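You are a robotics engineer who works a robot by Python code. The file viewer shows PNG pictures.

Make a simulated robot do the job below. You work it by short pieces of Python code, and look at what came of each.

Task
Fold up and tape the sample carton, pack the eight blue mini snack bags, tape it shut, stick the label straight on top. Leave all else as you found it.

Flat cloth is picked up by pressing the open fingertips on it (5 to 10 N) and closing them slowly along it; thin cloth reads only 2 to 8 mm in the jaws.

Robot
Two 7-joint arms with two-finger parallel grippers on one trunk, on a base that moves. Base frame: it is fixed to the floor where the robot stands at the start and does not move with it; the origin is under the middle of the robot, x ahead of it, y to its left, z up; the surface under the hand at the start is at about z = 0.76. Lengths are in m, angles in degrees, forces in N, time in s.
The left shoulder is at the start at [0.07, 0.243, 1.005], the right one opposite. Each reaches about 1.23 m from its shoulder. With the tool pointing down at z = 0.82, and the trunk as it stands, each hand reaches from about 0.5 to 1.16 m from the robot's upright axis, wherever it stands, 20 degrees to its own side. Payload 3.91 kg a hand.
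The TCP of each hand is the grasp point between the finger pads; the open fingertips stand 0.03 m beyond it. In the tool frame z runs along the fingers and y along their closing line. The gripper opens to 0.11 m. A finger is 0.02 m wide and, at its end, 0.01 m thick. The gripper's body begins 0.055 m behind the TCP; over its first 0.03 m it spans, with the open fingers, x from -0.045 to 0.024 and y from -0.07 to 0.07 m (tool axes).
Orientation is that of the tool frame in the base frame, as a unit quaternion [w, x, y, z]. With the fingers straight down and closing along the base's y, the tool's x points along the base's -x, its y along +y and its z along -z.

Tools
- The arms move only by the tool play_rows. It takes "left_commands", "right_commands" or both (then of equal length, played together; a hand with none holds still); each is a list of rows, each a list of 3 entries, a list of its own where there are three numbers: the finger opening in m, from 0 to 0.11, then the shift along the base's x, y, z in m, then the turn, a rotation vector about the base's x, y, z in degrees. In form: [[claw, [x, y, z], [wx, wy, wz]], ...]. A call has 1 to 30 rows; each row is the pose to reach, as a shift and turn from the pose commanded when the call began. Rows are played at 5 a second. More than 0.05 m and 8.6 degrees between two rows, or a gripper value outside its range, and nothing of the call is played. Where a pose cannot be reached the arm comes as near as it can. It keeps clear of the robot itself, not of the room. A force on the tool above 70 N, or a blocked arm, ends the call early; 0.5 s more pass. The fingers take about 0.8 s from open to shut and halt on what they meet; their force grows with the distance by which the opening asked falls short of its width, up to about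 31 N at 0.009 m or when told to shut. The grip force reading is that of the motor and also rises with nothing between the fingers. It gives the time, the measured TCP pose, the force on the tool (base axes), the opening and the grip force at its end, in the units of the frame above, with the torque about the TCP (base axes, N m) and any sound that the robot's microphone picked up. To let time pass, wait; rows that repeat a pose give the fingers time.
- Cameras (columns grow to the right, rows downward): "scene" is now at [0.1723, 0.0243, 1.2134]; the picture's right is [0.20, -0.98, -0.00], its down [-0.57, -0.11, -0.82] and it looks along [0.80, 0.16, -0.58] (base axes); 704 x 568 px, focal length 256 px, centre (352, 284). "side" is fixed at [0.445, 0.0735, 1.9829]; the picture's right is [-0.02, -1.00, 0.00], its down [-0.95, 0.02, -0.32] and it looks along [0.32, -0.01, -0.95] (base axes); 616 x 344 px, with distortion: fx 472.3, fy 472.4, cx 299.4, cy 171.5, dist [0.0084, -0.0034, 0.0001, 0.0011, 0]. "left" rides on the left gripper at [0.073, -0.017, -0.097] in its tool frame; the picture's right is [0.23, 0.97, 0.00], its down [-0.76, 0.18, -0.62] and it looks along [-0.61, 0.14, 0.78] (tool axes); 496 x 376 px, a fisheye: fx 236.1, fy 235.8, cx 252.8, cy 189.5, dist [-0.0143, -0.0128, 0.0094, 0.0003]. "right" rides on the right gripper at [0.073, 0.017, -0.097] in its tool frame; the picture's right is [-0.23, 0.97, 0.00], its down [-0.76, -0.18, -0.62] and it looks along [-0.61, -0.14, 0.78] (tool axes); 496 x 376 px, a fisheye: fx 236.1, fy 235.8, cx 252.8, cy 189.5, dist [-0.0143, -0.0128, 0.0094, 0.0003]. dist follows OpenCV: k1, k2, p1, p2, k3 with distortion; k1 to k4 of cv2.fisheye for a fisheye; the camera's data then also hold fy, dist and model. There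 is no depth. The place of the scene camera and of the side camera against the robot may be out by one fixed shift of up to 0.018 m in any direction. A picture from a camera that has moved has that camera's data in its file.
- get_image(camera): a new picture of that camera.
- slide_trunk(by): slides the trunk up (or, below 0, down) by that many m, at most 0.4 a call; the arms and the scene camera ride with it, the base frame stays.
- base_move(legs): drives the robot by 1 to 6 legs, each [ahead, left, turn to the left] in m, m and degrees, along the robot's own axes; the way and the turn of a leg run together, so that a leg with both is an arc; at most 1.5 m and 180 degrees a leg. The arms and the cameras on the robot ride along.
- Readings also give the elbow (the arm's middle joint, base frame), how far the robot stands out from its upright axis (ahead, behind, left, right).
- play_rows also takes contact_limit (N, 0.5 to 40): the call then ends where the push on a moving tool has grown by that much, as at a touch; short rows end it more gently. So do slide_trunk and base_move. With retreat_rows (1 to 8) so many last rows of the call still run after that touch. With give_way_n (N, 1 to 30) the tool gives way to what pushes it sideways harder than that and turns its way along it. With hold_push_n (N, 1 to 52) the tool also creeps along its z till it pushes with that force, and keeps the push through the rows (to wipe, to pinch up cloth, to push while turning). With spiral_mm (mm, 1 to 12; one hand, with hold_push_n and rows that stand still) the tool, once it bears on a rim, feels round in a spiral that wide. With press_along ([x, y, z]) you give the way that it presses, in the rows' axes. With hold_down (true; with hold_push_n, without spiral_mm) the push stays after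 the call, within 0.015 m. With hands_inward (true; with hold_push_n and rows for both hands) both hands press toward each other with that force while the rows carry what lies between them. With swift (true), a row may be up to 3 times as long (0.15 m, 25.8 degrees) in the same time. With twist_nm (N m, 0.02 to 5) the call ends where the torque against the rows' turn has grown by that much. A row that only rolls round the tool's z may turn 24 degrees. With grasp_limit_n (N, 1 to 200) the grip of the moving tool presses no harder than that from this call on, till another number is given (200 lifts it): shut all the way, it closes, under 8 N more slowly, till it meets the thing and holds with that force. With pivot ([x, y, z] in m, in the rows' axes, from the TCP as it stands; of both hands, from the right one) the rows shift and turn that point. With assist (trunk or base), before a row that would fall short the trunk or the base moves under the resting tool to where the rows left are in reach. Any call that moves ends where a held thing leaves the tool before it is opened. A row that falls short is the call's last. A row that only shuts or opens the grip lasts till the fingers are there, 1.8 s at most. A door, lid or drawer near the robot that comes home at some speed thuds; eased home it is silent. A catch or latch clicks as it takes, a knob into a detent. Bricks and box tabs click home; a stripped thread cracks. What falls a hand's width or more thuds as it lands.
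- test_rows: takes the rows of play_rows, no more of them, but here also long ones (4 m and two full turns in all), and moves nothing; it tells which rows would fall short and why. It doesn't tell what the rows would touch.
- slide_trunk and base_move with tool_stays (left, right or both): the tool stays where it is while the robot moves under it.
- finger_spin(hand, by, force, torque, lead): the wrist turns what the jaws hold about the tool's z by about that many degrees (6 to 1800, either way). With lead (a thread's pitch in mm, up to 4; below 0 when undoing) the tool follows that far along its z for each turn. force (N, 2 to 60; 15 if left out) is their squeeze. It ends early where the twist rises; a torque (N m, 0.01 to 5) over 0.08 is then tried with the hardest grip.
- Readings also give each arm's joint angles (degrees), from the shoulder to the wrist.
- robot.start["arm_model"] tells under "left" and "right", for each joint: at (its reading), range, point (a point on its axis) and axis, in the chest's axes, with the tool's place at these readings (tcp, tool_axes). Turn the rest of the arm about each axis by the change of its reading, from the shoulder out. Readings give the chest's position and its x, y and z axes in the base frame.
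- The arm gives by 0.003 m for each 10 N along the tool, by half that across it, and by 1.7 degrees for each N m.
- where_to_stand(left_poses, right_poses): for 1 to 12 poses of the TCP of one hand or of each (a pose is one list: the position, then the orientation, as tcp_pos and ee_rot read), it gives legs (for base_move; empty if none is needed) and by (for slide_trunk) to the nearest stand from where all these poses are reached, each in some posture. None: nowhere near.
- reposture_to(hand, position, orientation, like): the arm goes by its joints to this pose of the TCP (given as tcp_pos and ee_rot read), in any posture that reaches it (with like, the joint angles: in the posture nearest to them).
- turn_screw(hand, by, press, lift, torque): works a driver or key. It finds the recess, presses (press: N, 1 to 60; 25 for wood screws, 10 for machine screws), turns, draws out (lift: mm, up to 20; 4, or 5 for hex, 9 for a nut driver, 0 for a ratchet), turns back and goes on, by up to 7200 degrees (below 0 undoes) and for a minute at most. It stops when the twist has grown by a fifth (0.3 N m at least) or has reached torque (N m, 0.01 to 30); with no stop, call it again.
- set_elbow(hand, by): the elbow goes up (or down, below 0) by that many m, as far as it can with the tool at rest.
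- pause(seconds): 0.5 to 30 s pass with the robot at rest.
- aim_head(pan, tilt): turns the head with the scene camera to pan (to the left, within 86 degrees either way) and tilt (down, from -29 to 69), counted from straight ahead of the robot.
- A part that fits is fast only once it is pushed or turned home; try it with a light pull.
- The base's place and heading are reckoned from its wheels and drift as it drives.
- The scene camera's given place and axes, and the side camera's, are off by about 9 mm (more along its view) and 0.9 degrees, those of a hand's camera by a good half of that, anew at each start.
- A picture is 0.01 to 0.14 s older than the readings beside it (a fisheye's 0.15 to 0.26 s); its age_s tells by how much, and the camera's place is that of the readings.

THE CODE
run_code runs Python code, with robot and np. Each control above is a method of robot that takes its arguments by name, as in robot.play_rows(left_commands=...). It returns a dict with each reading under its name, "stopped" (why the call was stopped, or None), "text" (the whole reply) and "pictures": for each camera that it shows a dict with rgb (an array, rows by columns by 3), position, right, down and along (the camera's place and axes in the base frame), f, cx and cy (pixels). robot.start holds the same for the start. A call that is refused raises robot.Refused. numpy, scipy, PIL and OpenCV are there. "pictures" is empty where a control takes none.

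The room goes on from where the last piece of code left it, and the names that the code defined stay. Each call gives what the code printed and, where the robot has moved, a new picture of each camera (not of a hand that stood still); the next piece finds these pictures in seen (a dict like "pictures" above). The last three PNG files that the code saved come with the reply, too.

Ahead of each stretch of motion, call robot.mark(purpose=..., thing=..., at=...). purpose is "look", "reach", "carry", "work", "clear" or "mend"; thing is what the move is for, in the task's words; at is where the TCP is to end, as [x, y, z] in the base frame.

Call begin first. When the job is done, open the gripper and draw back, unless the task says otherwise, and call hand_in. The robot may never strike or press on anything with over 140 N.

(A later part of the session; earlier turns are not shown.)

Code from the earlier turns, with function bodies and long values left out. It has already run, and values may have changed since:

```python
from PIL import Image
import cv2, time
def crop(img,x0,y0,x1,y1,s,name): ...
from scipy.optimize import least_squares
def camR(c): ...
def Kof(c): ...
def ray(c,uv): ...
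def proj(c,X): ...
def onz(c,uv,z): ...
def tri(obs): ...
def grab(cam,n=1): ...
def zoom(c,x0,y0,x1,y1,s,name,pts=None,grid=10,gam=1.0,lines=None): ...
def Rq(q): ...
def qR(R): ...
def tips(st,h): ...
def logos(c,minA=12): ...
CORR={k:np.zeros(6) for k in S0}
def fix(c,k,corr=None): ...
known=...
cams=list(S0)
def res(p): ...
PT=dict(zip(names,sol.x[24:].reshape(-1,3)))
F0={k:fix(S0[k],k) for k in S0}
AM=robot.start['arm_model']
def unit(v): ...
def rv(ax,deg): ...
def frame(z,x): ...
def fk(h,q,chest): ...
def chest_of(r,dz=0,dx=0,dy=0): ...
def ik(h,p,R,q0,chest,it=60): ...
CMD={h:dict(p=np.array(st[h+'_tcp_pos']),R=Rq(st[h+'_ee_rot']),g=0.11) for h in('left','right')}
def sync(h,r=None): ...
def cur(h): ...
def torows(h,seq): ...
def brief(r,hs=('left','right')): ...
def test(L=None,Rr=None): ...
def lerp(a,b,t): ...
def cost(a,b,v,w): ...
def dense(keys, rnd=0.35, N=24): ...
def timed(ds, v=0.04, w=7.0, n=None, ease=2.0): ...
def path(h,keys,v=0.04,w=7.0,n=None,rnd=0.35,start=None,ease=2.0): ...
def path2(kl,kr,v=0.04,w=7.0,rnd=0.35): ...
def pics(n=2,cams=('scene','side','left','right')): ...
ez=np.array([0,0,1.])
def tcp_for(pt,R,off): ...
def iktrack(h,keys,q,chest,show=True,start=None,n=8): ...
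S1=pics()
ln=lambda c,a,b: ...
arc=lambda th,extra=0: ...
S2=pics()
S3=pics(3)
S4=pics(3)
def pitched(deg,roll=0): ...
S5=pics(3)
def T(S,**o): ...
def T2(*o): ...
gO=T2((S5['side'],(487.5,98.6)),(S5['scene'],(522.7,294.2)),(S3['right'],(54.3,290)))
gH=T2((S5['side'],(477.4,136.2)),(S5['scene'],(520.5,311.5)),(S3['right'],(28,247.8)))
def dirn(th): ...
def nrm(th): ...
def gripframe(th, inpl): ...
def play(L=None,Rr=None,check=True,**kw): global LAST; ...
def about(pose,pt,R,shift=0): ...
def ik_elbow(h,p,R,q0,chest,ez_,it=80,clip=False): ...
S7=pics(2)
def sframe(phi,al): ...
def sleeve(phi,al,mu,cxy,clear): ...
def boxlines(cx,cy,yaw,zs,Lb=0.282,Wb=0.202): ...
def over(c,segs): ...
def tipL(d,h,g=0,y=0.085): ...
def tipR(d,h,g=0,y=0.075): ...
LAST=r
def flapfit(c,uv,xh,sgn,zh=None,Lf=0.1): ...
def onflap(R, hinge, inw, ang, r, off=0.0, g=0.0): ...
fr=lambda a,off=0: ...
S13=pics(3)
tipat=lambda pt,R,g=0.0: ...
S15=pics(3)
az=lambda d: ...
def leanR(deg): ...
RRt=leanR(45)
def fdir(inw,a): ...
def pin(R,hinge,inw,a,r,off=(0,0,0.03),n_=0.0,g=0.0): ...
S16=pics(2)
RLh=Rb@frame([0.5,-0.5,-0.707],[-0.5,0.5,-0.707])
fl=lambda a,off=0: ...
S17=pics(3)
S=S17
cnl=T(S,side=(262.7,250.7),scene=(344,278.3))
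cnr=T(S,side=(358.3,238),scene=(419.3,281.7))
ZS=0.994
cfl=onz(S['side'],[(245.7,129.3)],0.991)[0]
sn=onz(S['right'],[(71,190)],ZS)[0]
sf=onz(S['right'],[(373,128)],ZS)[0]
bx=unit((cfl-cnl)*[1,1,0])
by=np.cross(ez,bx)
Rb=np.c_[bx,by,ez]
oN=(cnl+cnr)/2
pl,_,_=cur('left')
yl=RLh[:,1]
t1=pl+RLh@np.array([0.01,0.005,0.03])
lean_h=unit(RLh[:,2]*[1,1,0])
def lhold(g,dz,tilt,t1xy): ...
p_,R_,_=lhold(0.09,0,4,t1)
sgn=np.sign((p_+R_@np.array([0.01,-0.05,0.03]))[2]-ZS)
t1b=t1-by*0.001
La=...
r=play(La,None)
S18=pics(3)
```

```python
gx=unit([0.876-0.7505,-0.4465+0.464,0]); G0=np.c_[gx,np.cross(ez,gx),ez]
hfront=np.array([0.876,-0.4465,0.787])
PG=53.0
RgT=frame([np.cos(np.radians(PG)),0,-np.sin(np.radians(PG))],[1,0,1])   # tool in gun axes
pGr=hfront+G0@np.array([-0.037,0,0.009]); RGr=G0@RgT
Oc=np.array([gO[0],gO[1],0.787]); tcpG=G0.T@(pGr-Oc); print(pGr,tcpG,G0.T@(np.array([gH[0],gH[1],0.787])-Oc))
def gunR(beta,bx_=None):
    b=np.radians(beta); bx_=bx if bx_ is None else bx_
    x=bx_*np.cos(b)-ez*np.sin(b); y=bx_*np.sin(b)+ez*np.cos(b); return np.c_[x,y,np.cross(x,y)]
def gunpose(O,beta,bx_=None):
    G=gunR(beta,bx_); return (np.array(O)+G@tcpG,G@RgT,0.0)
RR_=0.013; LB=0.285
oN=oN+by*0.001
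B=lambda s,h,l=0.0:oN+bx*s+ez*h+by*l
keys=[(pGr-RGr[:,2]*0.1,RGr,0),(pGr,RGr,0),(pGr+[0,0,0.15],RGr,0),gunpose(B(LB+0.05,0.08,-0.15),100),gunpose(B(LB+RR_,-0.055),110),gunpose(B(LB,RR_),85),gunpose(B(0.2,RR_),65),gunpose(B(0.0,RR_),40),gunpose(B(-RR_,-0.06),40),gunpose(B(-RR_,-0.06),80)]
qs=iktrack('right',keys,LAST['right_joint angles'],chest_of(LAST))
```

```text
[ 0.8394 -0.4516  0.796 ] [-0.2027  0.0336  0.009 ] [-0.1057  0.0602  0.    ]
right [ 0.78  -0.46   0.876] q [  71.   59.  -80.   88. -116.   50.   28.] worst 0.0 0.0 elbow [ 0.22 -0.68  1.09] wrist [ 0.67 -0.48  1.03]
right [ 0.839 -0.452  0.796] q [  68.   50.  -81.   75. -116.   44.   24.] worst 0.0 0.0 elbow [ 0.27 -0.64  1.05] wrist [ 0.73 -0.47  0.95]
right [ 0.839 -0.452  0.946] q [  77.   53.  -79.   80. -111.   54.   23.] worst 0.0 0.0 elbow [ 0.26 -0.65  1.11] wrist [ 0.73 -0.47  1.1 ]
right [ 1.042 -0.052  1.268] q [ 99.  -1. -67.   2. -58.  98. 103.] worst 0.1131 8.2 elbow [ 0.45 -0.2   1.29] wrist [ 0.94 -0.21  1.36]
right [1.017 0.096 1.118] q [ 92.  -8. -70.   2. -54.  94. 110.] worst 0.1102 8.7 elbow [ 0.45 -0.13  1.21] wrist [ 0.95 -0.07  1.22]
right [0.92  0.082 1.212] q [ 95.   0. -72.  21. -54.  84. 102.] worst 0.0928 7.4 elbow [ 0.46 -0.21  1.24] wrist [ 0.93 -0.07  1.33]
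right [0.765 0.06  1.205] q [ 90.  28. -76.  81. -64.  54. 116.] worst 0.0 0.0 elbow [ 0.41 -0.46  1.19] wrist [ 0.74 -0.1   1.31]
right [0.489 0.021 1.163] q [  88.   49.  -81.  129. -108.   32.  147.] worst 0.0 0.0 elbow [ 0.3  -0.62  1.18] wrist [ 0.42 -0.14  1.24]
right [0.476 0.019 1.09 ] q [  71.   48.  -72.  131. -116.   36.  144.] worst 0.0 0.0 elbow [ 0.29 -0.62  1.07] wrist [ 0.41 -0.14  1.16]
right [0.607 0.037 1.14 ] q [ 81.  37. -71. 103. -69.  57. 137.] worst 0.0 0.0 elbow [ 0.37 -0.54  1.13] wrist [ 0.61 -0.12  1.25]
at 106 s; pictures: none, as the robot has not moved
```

```python
ch2=chest_of(LAST,dx=0.125)
keys=[(pGr-RGr[:,2]*0.1,RGr,0),(pGr,RGr,0),(pGr+[0,0,0.15],RGr,0),gunpose(B(LB+0.04,0.06,-0.15),95),gunpose(B(LB+RR_+0.01,-0.055),101),gunpose(B(LB,RR_),85),gunpose(B(0.2,RR_),65),gunpose(B(0.0,RR_),45),gunpose(B(-RR_,-0.06),45),gunpose(B(-RR_,-0.06),80)]
qs=iktrack('right',keys,LAST['right_joint angles'],ch2)
robot.mark(purpose='work',thing='long bottom flaps of the sample carton',at=[float(x) for x in lhold(0.088,-0.009,0,t1b)[0]])
r=play([lhold(0.088,-0.007,0.3*-sgn,t1b),lhold(0.088,-0.0085,0.5*-sgn,t1b)],None)
pr,_,_=cur('right')
preG=pGr-RGr[:,2]*0.085
robot.mark(purpose='reach',thing='tape gun',at=[float(x) for x in preG])
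Ra=path('right',[(pr-by*0.03+ez*0.05,RRt,0.0),(np.array([0.72,-0.25,1.03]),lerp((pr,RRt,0),(pr,RGr,0),0.6)[1],0.03),(preG+[-0.125,0,0.0],RGr,0.05)])
r=play(None,Ra); brief(r,['left'])
```

```text
right [ 0.78  -0.46   0.876] q [  66.   70.  -78.  106. -123.   50.   37.] worst 0.0 0.0 elbow [ 0.25 -0.74  1.1 ] wrist [ 0.67 -0.48  1.03]
right [ 0.839 -0.452  0.796] q [  63.   62.  -79.   95. -125.   46.   36.] worst 0.0 0.0 elbow [ 0.3  -0.7   1.06] wrist [ 0.73 -0.47  0.95]
right [ 0.839 -0.452  0.946] q [  71.   65.  -75.  100. -117.   56.   32.] worst 0.0 0.0 elbow [ 0.29 -0.72  1.11] wrist [ 0.73 -0.47  1.1 ]
right [ 1.015 -0.056  1.253] q [ 94.  12. -65.  33. -58.  95. 113.] worst 0.0 0.0 elbow [ 0.58 -0.32  1.24] wrist [ 1.05 -0.2   1.37]
right [0.998 0.093 1.132] q [ 88.   5. -71.  34. -55.  86. 118.] worst 0.0 0.0 elbow [ 0.59 -0.25  1.18] wrist [ 1.04 -0.05  1.24]
right [0.92  0.082 1.212] q [ 90.  19. -73.  66. -57.  70. 123.] worst 0.0 0.0 elbow [ 0.57 -0.39  1.2 ] wrist [ 0.93 -0.07  1.33]
right [0.765 0.06  1.205] q [ 91.  35. -78. 101. -70.  48. 130.] worst 0.0 0.0 elbow [ 0.51 -0.53  1.2 ] wrist [ 0.74 -0.1   1.31]
right [0.503 0.023 1.174] q [  52.   32.  -37.  141. -113.   71.  147.] worst 0.0002 0.0 elbow [ 0.43 -0.51  0.92] wrist [ 0.44 -0.14  1.26]
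right [0.49  0.021 1.101] q [  36.   26.  -32.  143. -119.   76.  138.] worst 0.0003 0.0 elbow [ 0.36 -0.46  0.81] wrist [ 0.43 -0.14  1.18]
right [0.607 0.037 1.14 ] q [ 47.  17. -28. 120. -98.  93. 153.] worst 0.0002 0.0 elbow [ 0.45 -0.38  0.86] wrist [ 0.61 -0.12  1.25]
t 106.4 stopped: None
  left p [0.6765, 0.0781, 1.0195] err mm [-0.6 -1.9  6.1] [-0.6 -0.6 -0.4] F [-0.1, 0.1, 13.2] T [-0.13, -0.1, 0.04] gap 0.0875 gf 0.1 
     q [86.9, 45.4, -89.1, 111.7, 59.9, -50.9, 38.9] elb [0.3245, 0.6021, 1.1634]
  >> left joints allow a turn about the tool's z of: [260.0, -190.0]
t 108.7 stopped: stopped in row 10 (right hand): the arm was blocked (upper arm on something outside); the commanded pose is now the measured one
  right p [0.75, -0.1658, 1.0421] err mm [ 86.3 292.9 178.2] [ 4.3 -3.9 53.4] F [0.9, 0.3, 1.2] T [0.02, -0.03, 0.0] gap 0.0291 gf 0.0 
     q [77.9, 46.3, -72.2, 94.1, -84.7, 58.5, -18.2] elb [0.3064, -0.6072, 1.1129]
  >> right joints allow a turn about the tool's z of: [190.0, -150.0] | the right upper arm leant on something, up to 70 N | stops so far: 1 | stopped in row 10 (right hand): the arm was blocked (upper arm on something outside); the commanded pose is now the measured one
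t 108.7 stopped: stopped in row 10 (right hand): the arm was blocked (upper arm on something outside); the commanded pose is now the measured one
  left p [0.6776, 0.078, 1.0237] err mm [ 0.5 -2.  10.3] [-1.1 -1.  -0.4] F [-1.3, -0.1, 6.6] T [-0.05, -0.06, 0.02] gap 0.0875 gf 0.2 
     q [87.2, 45.6, -89.1, 112.1, 59.6, -50.5, 39.4] elb [0.3241, 0.6034, 1.1674]
  >> right joints allow a turn about the tool's z of: [190.0, -150.0] | the right upper arm leant on something, up to 70 N | stops so far: 1 | stopped in row 10 (right hand): the arm was blocked (upper arm on something outside); the commanded pose is now the measured one
at 109 s; pictures: scene, right, left, side
```

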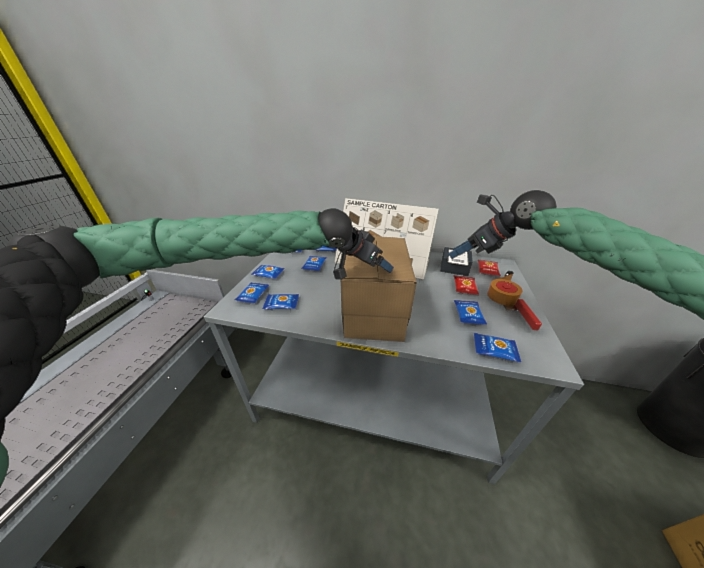

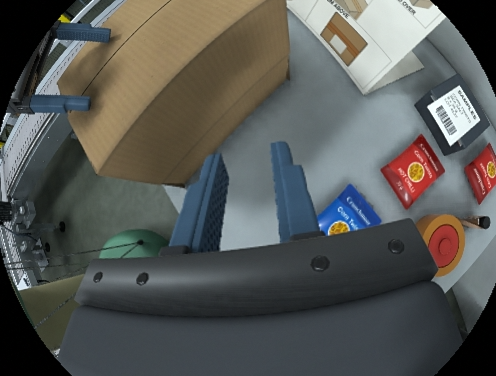

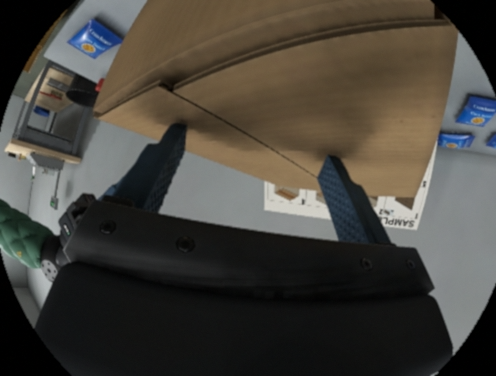

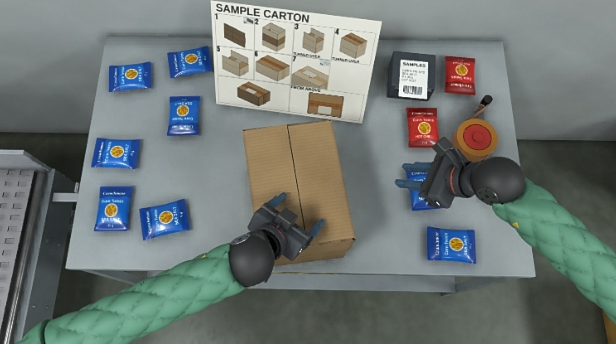

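```python
sync('left'); print(r['text'])
robot.mark(purpose='look',thing='what the right arm met',at=[0.75,-0.166,1.042])
r=robot.aim_head(pan=-75,tilt=20); LAST=r
c=fix(robot.get_image(camera='scene')['pictures']['scene'],'scene'); SR1=c
Image.fromarray(c['rgb']).resize((1408,1136),Image.BICUBIC).save('a.png'); print(c['position'])
```

```text
t: 108.7
left_tcp_pos: [0.6776, 0.078, 1.0237]
left_ee_rot: [0.375, 0.294, 0.871, -0.124]
left_wrist_force: [-1.3, -0.1, 6.6]
left_wrist_torque: [-0.05, -0.06, 0.02]
left_finger_gap: 0.0875
left_gripper_force: 0.2
left_joint angles: [87.2, 45.6, -89.1, 112.1, 59.6, -50.5, 39.4]
left_elbow: [0.3241, 0.6034, 1.1674]
right_tcp_pos: [0.75, -0.1658, 1.0421]
right_ee_rot: [-0.194, 0.803, 0.473, 0.306]
right_wrist_force: [0.9, 0.3, 1.2]
right_wrist_torque: [0.02, -0.03, 0.0]
right_finger_gap: 0.0291
right_gripper_force: 0.0
right_joint angles: [77.9, 46.3, -72.2, 94.1, -84.7, 58.5, -18.2]
right_elbow: [0.3064, -0.6072, 1.1129]
right joints allow a turn about the tool's z of: [190.0, -150.0]
the right upper arm leant on something, up to 70 N
trunk travel left (down, up): [-0.632, 0.308]
robot x, y, heading: [-0.1556, 0.0052, -0.0]
stands out: [0.944, 0.27, 0.683, 0.702]
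chest position: [-0.1403, 0.0016, 1.1866]
chest axes: [[0.9999, -0.0017, -0.0102], [0.0016, 1.0, -0.0008], [0.0102, 0.0008, 0.9999]]
head pan, tilt: [11.3, 34.7]
stops so far: 1
stopped in row 10 (right hand): the arm was blocked (upper arm on something outside); the commanded pose is now the measured one
[-0.064  -0.139   1.4215]
at 111 s; pictures: scene, side, a.png
```

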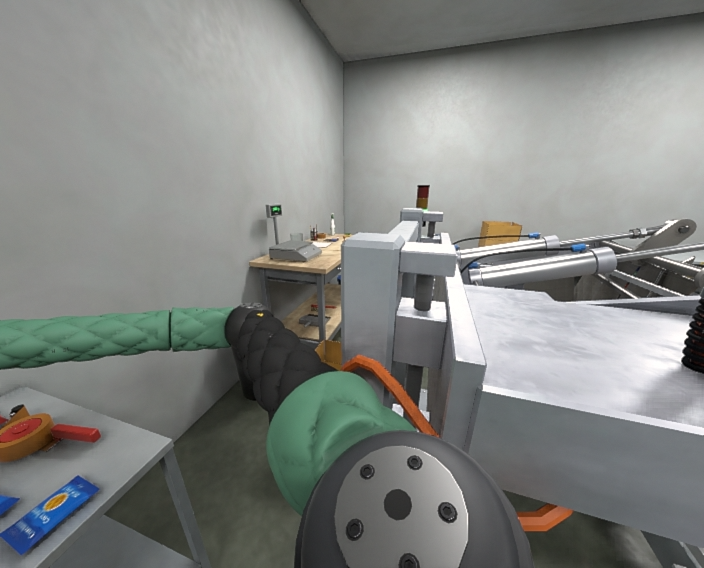

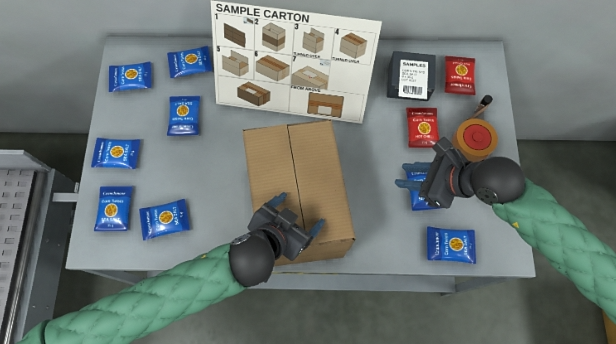

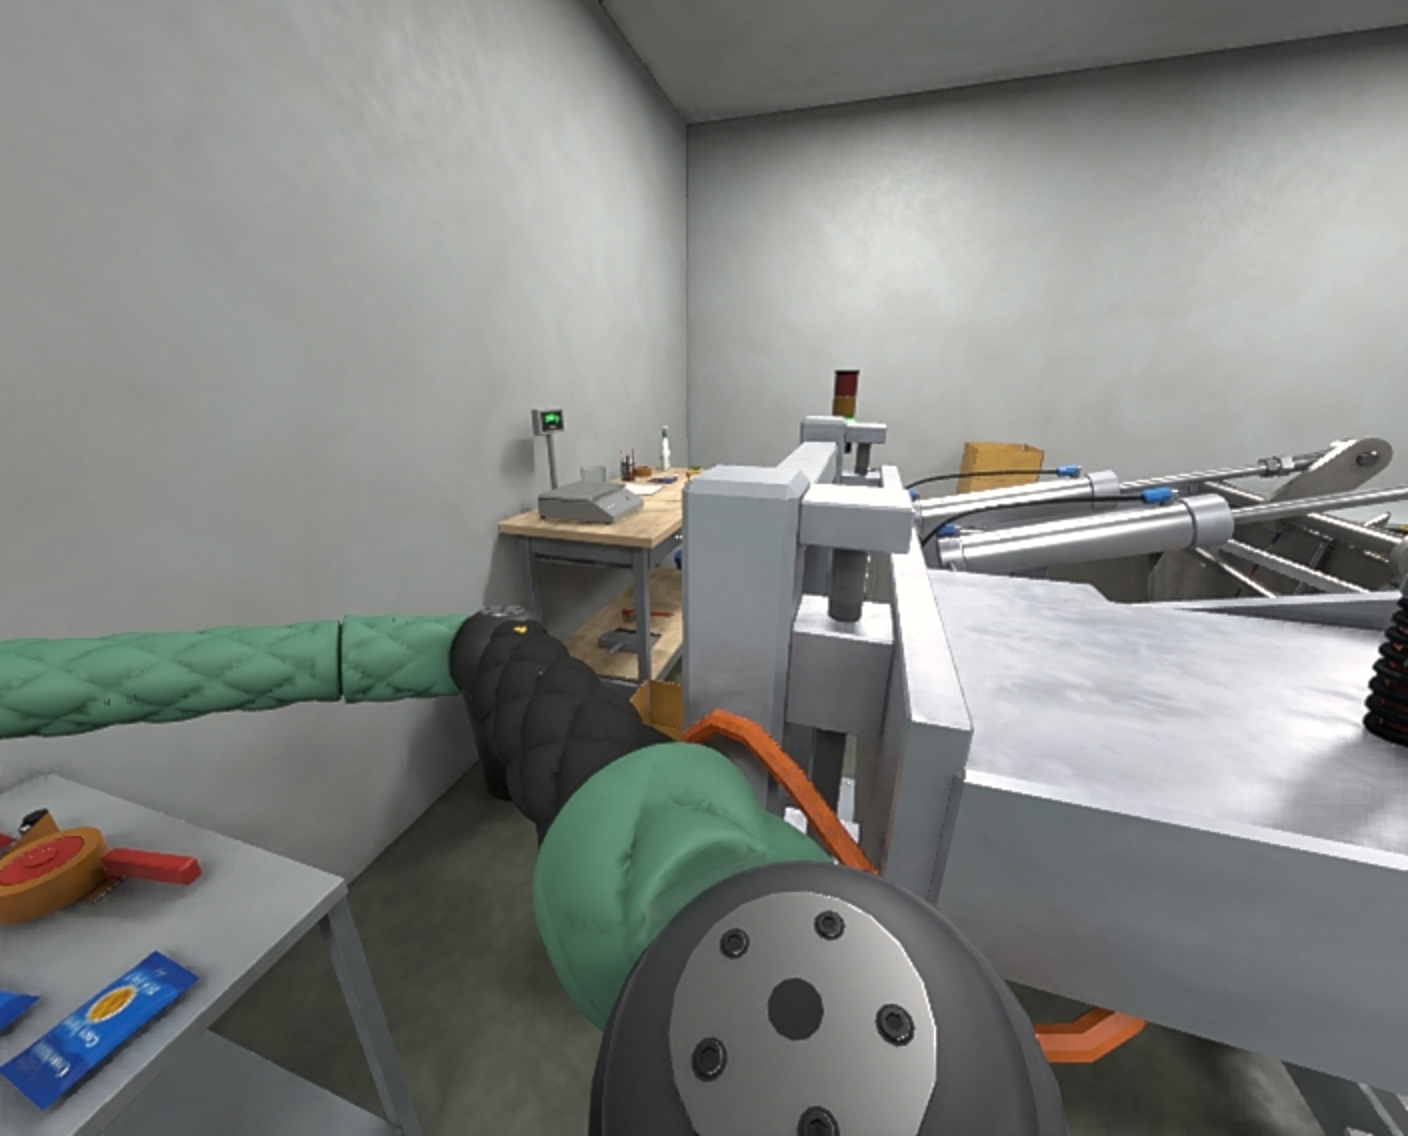

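```python
robot.mark(purpose='mend',thing='room for the right arm',at=[0.905,-0.166,1.042])
r=robot.base_move(legs=[[0.155,0,0]],tool_stays='left'); LAST=r; brief(r); print(r['robot x, y, heading'],r['chest position'])
sync('left'); sync('right'); CMD['right']['g']=0.029
SR2=fix(robot.get_image(camera='scene')['pictures']['scene'],'scene')
zoom(SR1,320,200,500,400,4,'a.png'); zoom(SR2,330,180,704,568,3,'b.png',grid=20)
```

```text
t 114.2 stopped: None
  left p [0.6776, 0.0766, 1.0244] err mm [ 0.  -1.4  0.7] [0.1 0.1 0.1] F [0.1, 1.2, 6.9] T [-0.05, -0.12, 0.05] gap 0.0877 gf 0.5 
     q [86.2, 51.9, -88.5, 132.2, 51.0, -58.5, 53.2] elb [0.4352, 0.6486, 1.1594]
  right p [0.9061, -0.1674, 1.0427] err mm [156.1  -1.6   0.6] [ 0.  -0.1  0.1] F [-0.5, 0.3, -0.9] T [0.01, -0.01, 0.03] gap 0.0291 gf 0.1 
     q [78.1, 46.2, -72.1, 94.0, -84.5, 58.8, -18.3] elb [0.4657, -0.6083, 1.1103]
  >> the right upper arm leant on something, up to 8 N | stops so far: 1
[0.0012, -0.0029, 0.2] [0.0139, -0.0012, 1.1817]
at 114 s; pictures: scene, right, side, a.png, b.png
```

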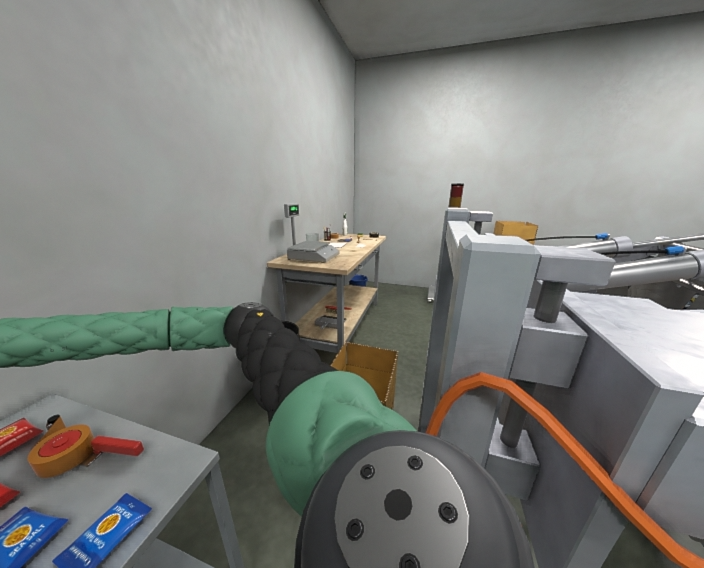

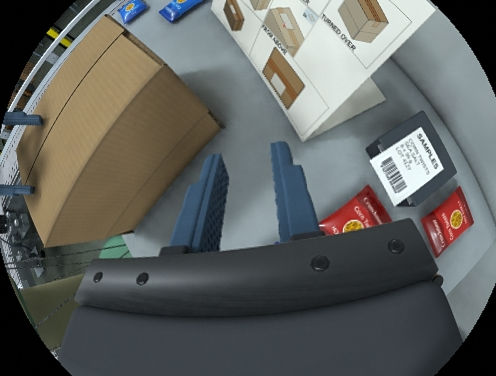

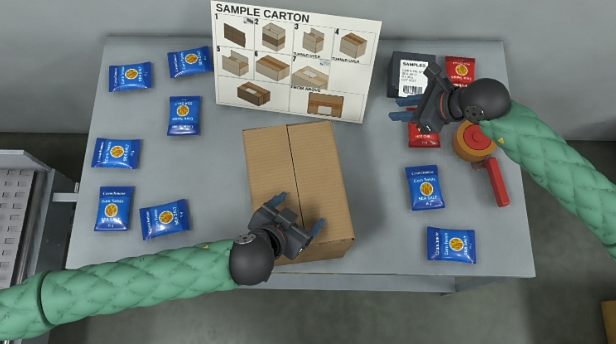

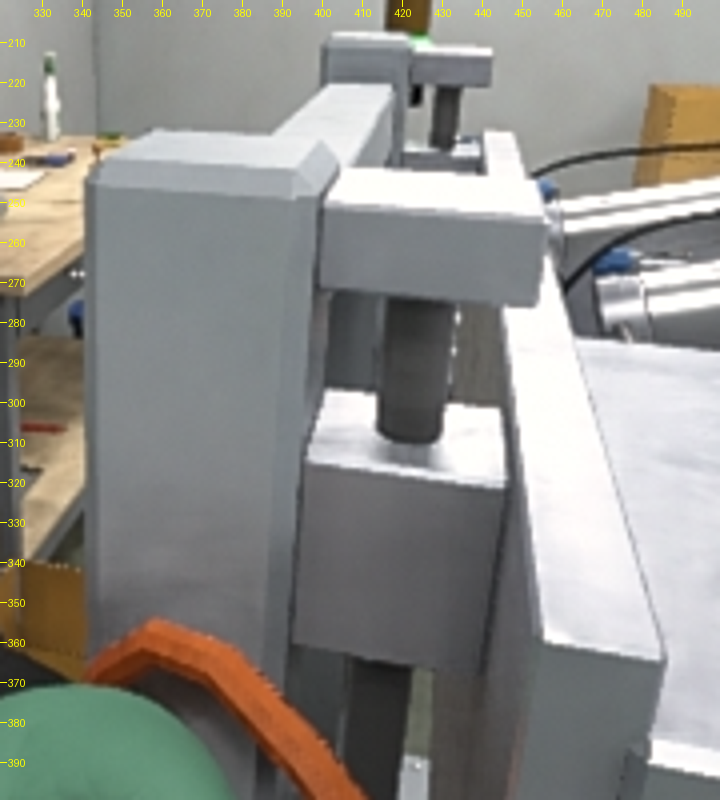

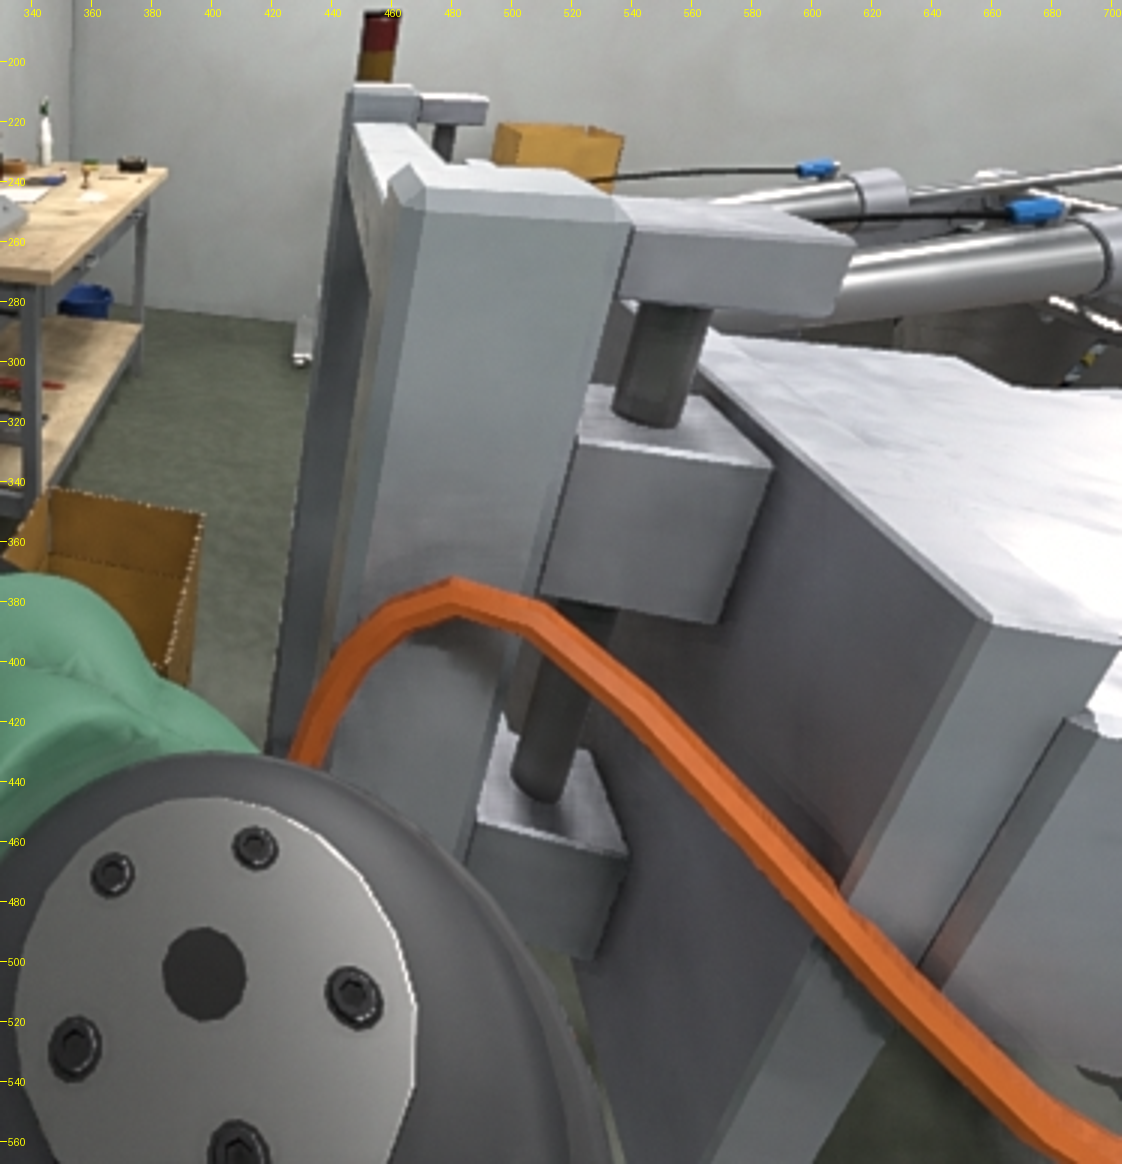

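```python
post=T2((SR1,(344,245.5)),(SR2,(470,250)))
T2((SR1,(392,249)),(SR2,(534,254)))
T2((SR1,(401,208)),(SR2,(447,208.5)))
T2((SR1,(454,360.5)),(SR2,(659,386)))
r=robot.aim_head(pan=75,tilt=25)
SL1=fix(robot.get_image(camera='scene')['pictures']['scene'],'scene')
Image.fromarray(SL1['rgb']).resize((1056,852),Image.BICUBIC).save('a.png')
r=robot.aim_head(pan=-8,tilt=34.7); LAST=r
```

```text
[ 0.0318 -0.4641  1.3514] [0.1, 0.1]
[-0.0327 -0.4587  1.3521] [0.0, 0.0]
[ 0.008  -1.1063  1.3602] [0.5, 0.5]
[-0.108  -0.3644  1.2688] [1.3, 1.6]
at 119 s; pictures: scene, side, a.png
```

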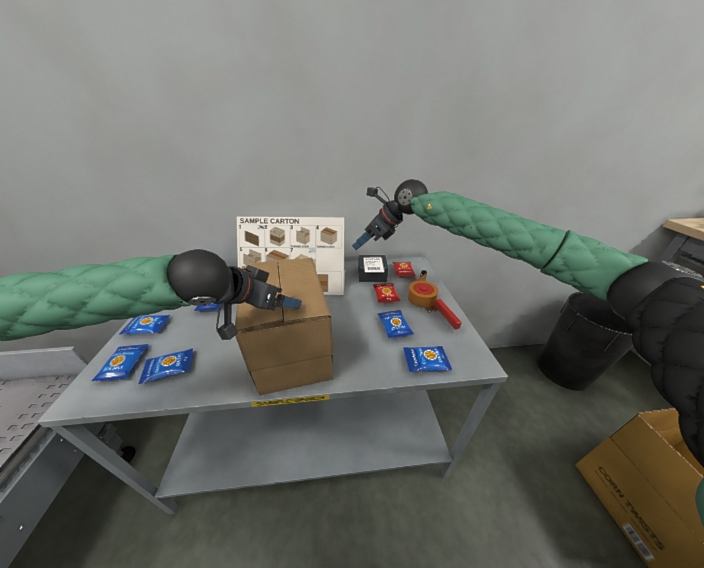

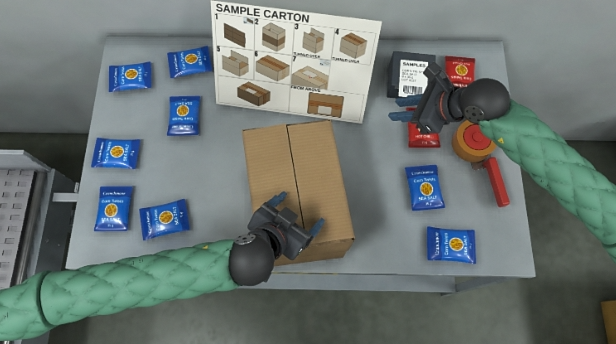

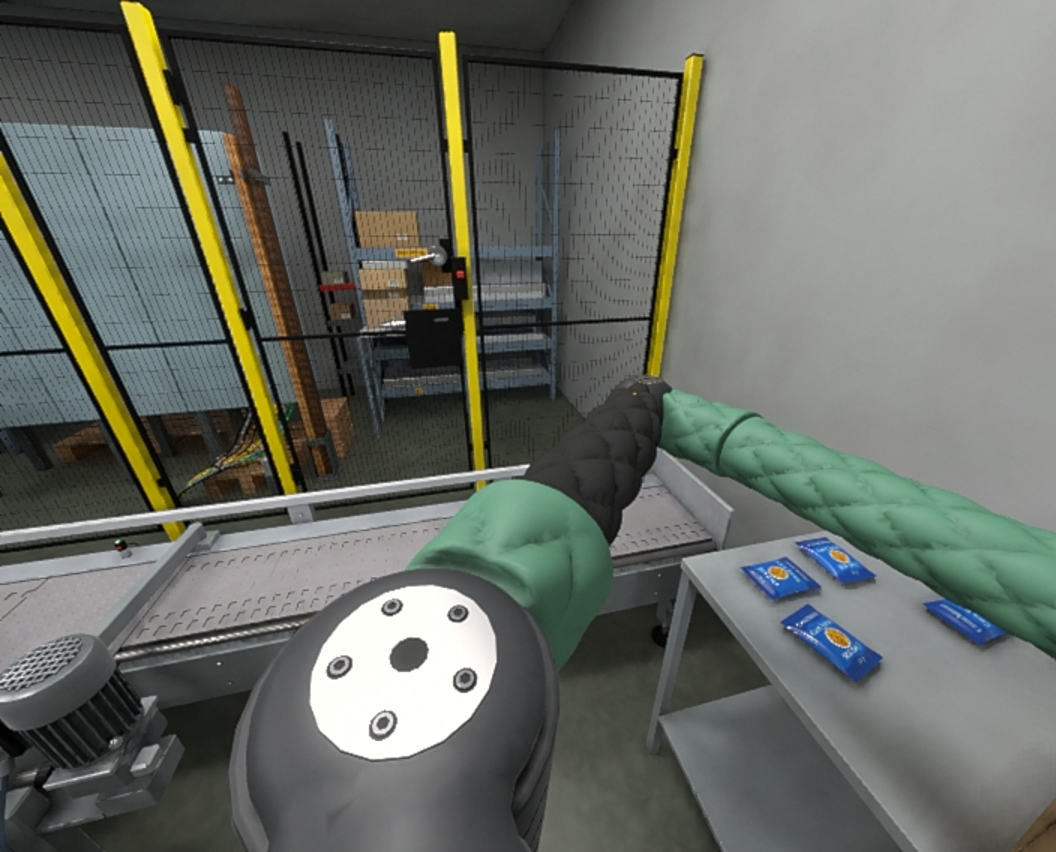

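```python
POST=np.array([0.042,-0.458])
def postclear(seq,r=None,dx=0,dy=0):
    cp,cR=chest_of(r or LAST,dx=dx,dy=dy); Sh=cp+cR@np.array(AM['right']['point'][1]); worst=9
    for p,R,g in seq:
        W=p-0.19*R[:,2]; d=np.linalg.norm(W-Sh); a=(W-Sh)/d; l1,l2=0.542,0.50
        x=np.clip((l1**2+d**2-l2**2)/(2*d),-l1,l1); rr=np.sqrt(l1**2-x**2)
        e1=unit(np.cross(a,ez)); e2=np.cross(e1,a)
        for ph in np.radians(np.arange(-80,81,10)):
            El=Sh+a*x+rr*(np.cos(ph)*e1+np.sin(ph)*e2); dd=(El-Sh)[:2]; t=np.clip((POST-Sh[:2])@dd/(dd@dd),0,1)
            worst=min(worst,np.linalg.norm(Sh[:2]+t*dd-POST))
    return round(worst,3)
pl,Rl,_=cur('left')
preG=pGr-RGr[:,2]*0.03+ez*0.055
Ra=path('right',[(np.array([0.86,-0.36,0.99]),lerp(cur('right'),(pr,RGr,0),0.75)[1],0.045),(preG,RGr,0.052)])
print(postclear(Ra),len(Ra))
Rl2=rv(lean_h,0.0)@lhold(0.088,0,0.5*-sgn,t1b)[1]
La=[(pl-ez*s,lerp((pl,Rl,0),(pl,Rl2,0),t)[1],0.088) for s,t in((0.003,0.3),(0.006,0.6),(0.008,1))]
if postclear(Ra)>0.095:
    robot.mark(purpose='reach',thing='tape gun',at=[float(x) for x in pGr])
    r=play(La,Ra)
    S19=pics(3)
    c=S19['right']
    hb=[hfront+G0@np.array([a,b,0.015]) for a,b in((0,-.011),(0,.011),(-.128,.011),(-.128,-.011),(0,-.011))]
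    circ=lambda cen,rad,R=np.eye(3):[np.array(cen)+R@np.array([rad*np.cos(t),rad*np.sin(t),0]) for t in np.linspace(0,2*np.pi,40)]
    zoom(c,0,0,496,376,2.6,'a.png',gam=0.7,grid=20,lines=[ln(c,hb[i],hb[i+1]) for i in range(4)]+[proj(c,circ([gO[0],gO[1],0.8128],0.013)),proj(c,circ([gH[0],gH[1],0.811],0.056))])
```

```text
0.113 12
t 122.5 stopped: None
  left p [0.6769, 0.0753, 1.0211] err mm [-0.7 -1.3  4.7] [-0.5 -0.3 -0.4] F [0.5, 1.0, 12.6] T [-0.26, 0.01, 0.0] gap 0.0875 gf 0.0 
     q [86.1, 51.7, -88.5, 131.7, 51.9, -58.8, 52.7] elb [0.4372, 0.6439, 1.1558]
  right p [0.8222, -0.4523, 0.8748] err mm [ 0.7  1.8 -0.2] [ 0.3 -0.1  0.3] F [0.0, 1.0, -0.7] T [0.02, -0.02, -0.02] gap 0.0516 gf 0.1 
     q [67.7, 69.2, -78.9, 106.3, -122.4, 51.0, 38.0] elb [0.2853, -0.7357, 1.0976]
  >> left joints allow a turn about the tool's z of: [270.0, -190.0] | right joints allow a turn about the tool's z of: [140.0, -220.0] | stops so far: 1
at 123 s; pictures: scene, right, left, side, a.png
```

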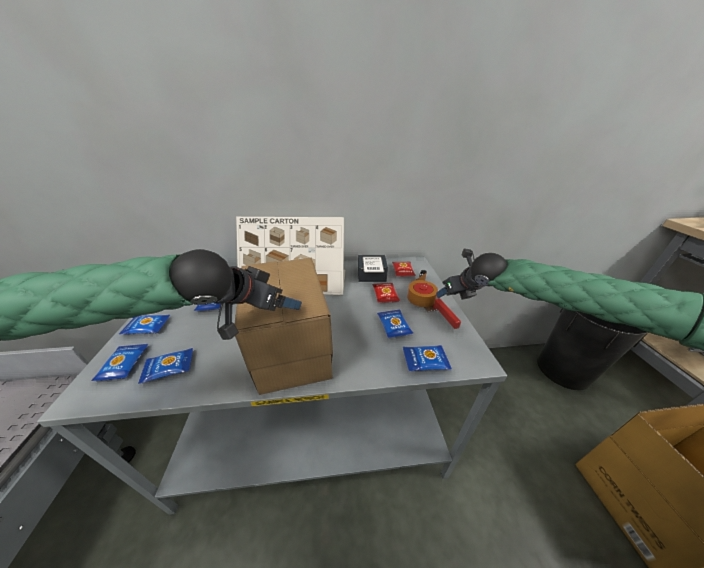

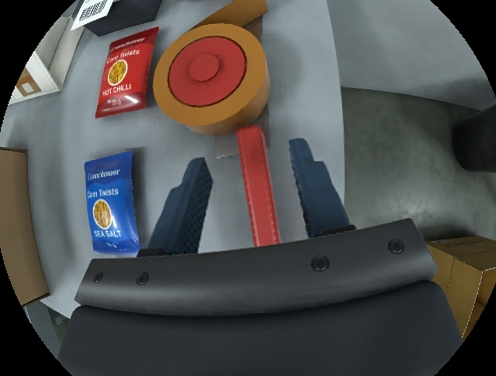

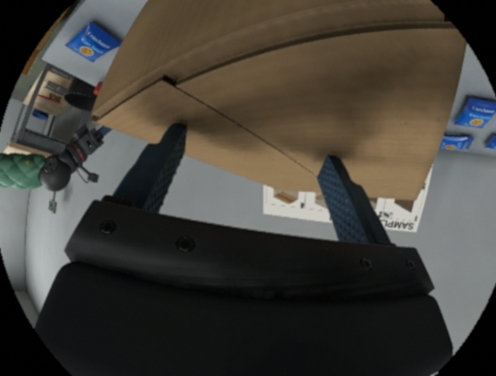

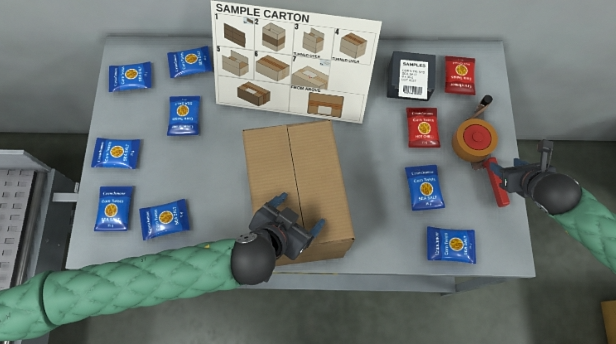

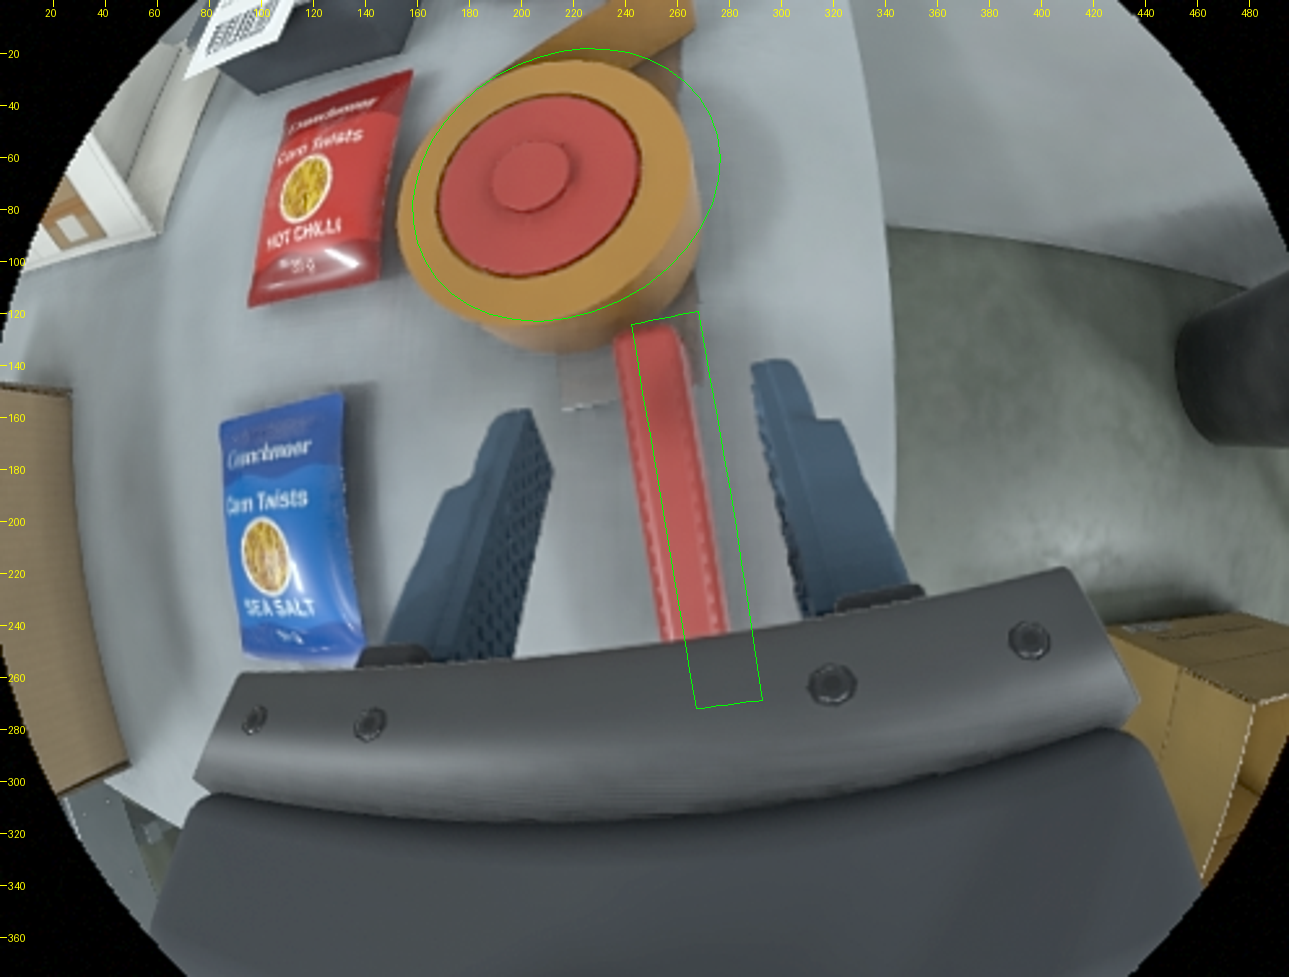

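```python
LM0={k:PT[k].copy() for k in PT if k[0] in 'br'}
DR=np.zeros(3)  # world(start frame)->current robot frame: dx,dy,dtheta(deg)
def W2R(X,d=None):
    d=DR if d is None else d; return np.array(X)@rv(ez,d[2]).T+[d[0],d[1],0]
def logo_at(c,uv,rad):
    img=c['rgb']; x0,y0=int(max(0,uv[0]-rad)),int(max(0,uv[1]-rad)); sub=img[y0:int(uv[1]+rad+1),x0:int(uv[0]+rad+1)].astype(float)
    if sub.size==0: return None
    hsv=cv2.cvtColor(sub.astype(np.uint8),cv2.COLOR_RGB2HSV)
    m=((hsv[...,0]>12)&(hsv[...,0]<34)&(hsv[...,1]>110)&(hsv[...,2]>60)).astype(np.uint8)
    m=cv2.morphologyEx(m,cv2.MORPH_CLOSE,np.ones((3,3)))
    n,l,s,ce=cv2.connectedComponentsWithStats(m)
    if n<2: return None
    i=1+np.argmax(s[1:,4]); 
    if s[i,4]<8 or s[i,0]==0 or s[i,1]==0 or s[i,0]+s[i,2]>=m.shape[1] or s[i,1]+s[i,3]>=m.shape[0]: return None
    return ce[i]+[x0,y0]
def register(S,cams=('scene','left','right'),names=None,verbose=True):
    ob=[]
    for k in cams:
        c=S[k]
        for n in names or LM0:
            X=W2R(LM0[n]); uv=proj(c,X)[0]; dist=np.linalg.norm(X-c['position'])
            if not(5<uv[0]<c['rgb'].shape[1]-5 and 5<uv[1]<c['rgb'].shape[0]-5) or (X-c['position'])@c['along']<0: continue
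            o=logo_at(c,uv,0.033*c['f']/dist+2)
            if o is not None: ob.append((k,n,o))
    f=lambda d:np.r_[np.concatenate([proj(S[k],W2R(LM0[n],d))[0]-o for k,n,o in ob]),(d-DR)/[0.02,0.02,0.6]*0.5]
    d=least_squares(f,DR,loss='soft_l1',x_scale=[0.001,0.001,0.1]).x
    if verbose:
        for k,n,o in ob: print(k,n,np.round(proj(S[k],W2R(LM0[n],d))[0]-o,1),end='; ')
    print('\nreg',d); return d
d=register(S19)
print('right cam: hub',onz(c,[(204,67.5)],0.8165)[0],'expected',W2R(gH,d))
hp=onz(c,[(235,129),(262,125),(253.5,245),(279,243)],0.797); print(hp); 
print((hp-W2R(hfront,d))@G0)
zoom(S19['side'],230,180,340,260,8,'a.png',pts=proj(S19['side'],tips(LAST,'left')),grid=5)
zoom(S19['side'],470,130,580,215,8,'b.png',pts=proj(S19['side'],tips(LAST,'right')),grid=5)
```

```text
scene b1 [-0.9 -0.5]; scene b2 [-0.9 -0.4]; scene b3 [-0.9 -0.6]; scene b7 [-1.1 -0.6]; scene b8 [-0.6 -0.4]; scene r1 [-0.6 -0.7]; scene r2 [-0.3 -0.5]; left b4 [ 1.7 -0.8]; left b7 [-0.3 -2.3]; left r2 [-5.4  2.9]; right b8 [6.2 1.1]; right r1 [ 3.8 -2.9]; 
reg [-0.0022  0.0038 -0.1378]
right cam: hub [ 0.9268 -0.4053  0.8165] expected [ 0.9286 -0.4104  0.8169]
[[ 0.8721 -0.4281  0.797 ]
 [ 0.8741 -0.4517  0.797 ]
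 [ 0.771  -0.4413  0.797 ]
 [ 0.7728 -0.4634  0.797 ]]
[[ 0.0017  0.0166  0.01  ]
 [ 0.0004 -0.007   0.01  ]
 [-0.1002  0.0175  0.01  ]
 [-0.1015 -0.0046  0.01  ]]
at 123 s; pictures: a.png, b.png
```

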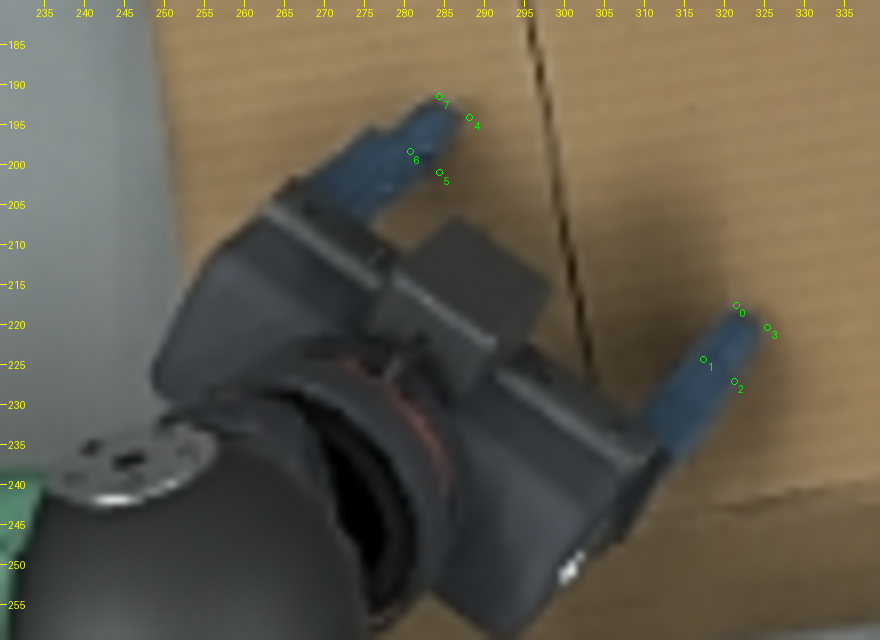

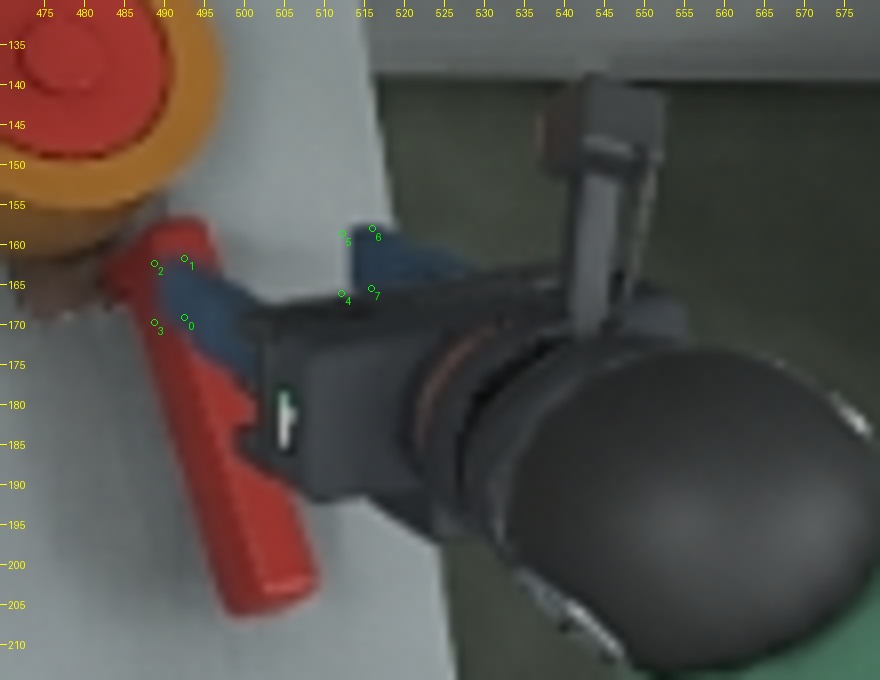

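```python
SETS={'0':(F0,0),'1':(S1,0),'2':(S2,0),'3':(S3,0),'4':(S4,0),'5':(S5,0),'7':(S7,1),'13':(S13,1),'15':(S15,1),'16':(S16,1),'17':(S17,1),'19':(S19,2)}
def logo_ell(c,X):
    # match the white ring of the logo: returns the picture point of its centre
    uv=proj(c,X)[0]; dist=np.linalg.norm(X-c['position'])
    if not(8<uv[0]<c['rgb'].shape[1]-8 and 8<uv[1]<c['rgb'].shape[0]-8) or (X-c['position'])@c['along']<0.1: return None
    if abs(unit(X-c['position'])[2])<0.4: return None
    rad=0.034*c['f']/dist+2
    o=logo_at(c,uv,rad)
    if o is None or np.linalg.norm(o-uv)>0.012*c['f']/dist+1: return None
    return o
OB=[]
for sn_,(S,ep) in SETS.items():
    for k in('scene','left','right','side'):
        if k not in S: continue
        if k=='side' and sn_ not in('0','5'): continue
        if k=='left' and sn_ in('2','3','4','16'): continue
        for n in LM0:
            o=logo_ell(S[k],LM0[n])
            if o is not None: OB.append((sn_,k,n,o))
print(len(OB))
lms=list(LM0); pk=sorted({(s,k) for s,k,n,o in OB if k!='side'})
KN=[(F0[k],k,x,uv) for k,x,uv in known]
def addfix(c,d): 
    o=fix(c,None,d); return o
def unpack(p):
    return {k:p[6*i:6*i+6] for i,k in enumerate(cams)}, [np.zeros(3),p[24:27],p[27:30]], dict(zip(lms,p[30:30+3*len(lms)].reshape(-1,3))), dict(zip(pk,p[30+3*len(lms):].reshape(-1,6)))
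def res2(p,show=False):
    dc,drs,L_,pn=unpack(p); r=[]; cc={}
    for s,k,n,o in OB:
        if (s,k) not in cc: cc[s,k]=addfix(SETS[s][0][k],dc[k]+(pn[s,k] if k!='side' else 0))
        X=L_[n] if k=='side' else W2R(L_[n],drs[SETS[s][1]])
        e=proj(cc[s,k],X)[0]-o; r+=list(e/(0.5 if k in('scene','side') else 0.9))
        if show and np.linalg.norm(e)>1.5: print(s,k,n,e.round(1))
    for c_,k,x,uv in KN: r+=list((proj(addfix(c_,dc[k]),x)[0]-uv)/0.7)
    for k in cams:
        s=(0.012,0.015) if k in('scene','side') else (0.004,0.009); t=dc[k]+CORR[k]
        r+=list(t[:3]/s[0])+list(t[3:]/s[1])
    for v_ in pn.values(): r+=list(v_[:3]/0.0007)+list(v_[3:]/0.002)
    for d_ in drs[1:]: r+=list(d_/[0.004,0.004,0.25])
    r+=[(L_[n][2]-0.785)/0.0015 for n in lms]
    return np.array(r)
p0=np.r_[np.zeros(30),np.array([LM0[n] for n in lms]).ravel(),np.zeros(6*len(pk))]
t0=time.time(); sol=least_squares(res2,p0,loss='soft_l1',max_nfev=12,x_scale='jac'); print(time.time()-t0)
res2(sol.x,True); dc,drs,L_,pn=unpack(sol.x)
for k in cams: print(k,dc[k][:3],np.degrees(dc[k][3:]))
print(drs); print({n:(L_[n]-LM0[n]).round(4).tolist() for n in lms})
```

```text
122
74.87132954597473
17 right b1 [-1.8  1. ]
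19 right b8 [3.4 1. ]
scene [ 0.001  -0.0005  0.0012] [ 0.028  -0.0847 -0.0399]
side [ 0.0054 -0.0048  0.0023] [-0.2496 -0.2289  0.0712]
left [ 0.0001  0.0006 -0.0002] [ 0.2366 -0.0278  0.0092]
right [-0.0006  0.0008  0.0002] [0.329  0.2179 0.1891]
[array([0., 0., 0.]), array([-0.0003,  0.001 ,  0.009 ]), array([-0.001 ,  0.002 ,  0.0209])]
{'b1': [-0.0002, -0.0005, 0.0006], 'b2': [-0.0008, -0.0007, 0.0013], 'b3': [-0.0005, -0.0004, -0.0002], 'b4': [-0.0006, -0.0016, -0.0003], 'b5': [-0.0015, -0.0006, 0.0002], 'b6': [-0.0026, -0.0004, 0.0004], 'b7': [-0.001, 0.0011, 0.0017], 'b8': [-0.0005, 0.001, 0.0008], 'r1': [-0.0028, 0.0016, 0.0009], 'r2': [-0.0038, 0.0023, 0.0008]}
at 123 s; pictures: none, as the robot has not moved
```

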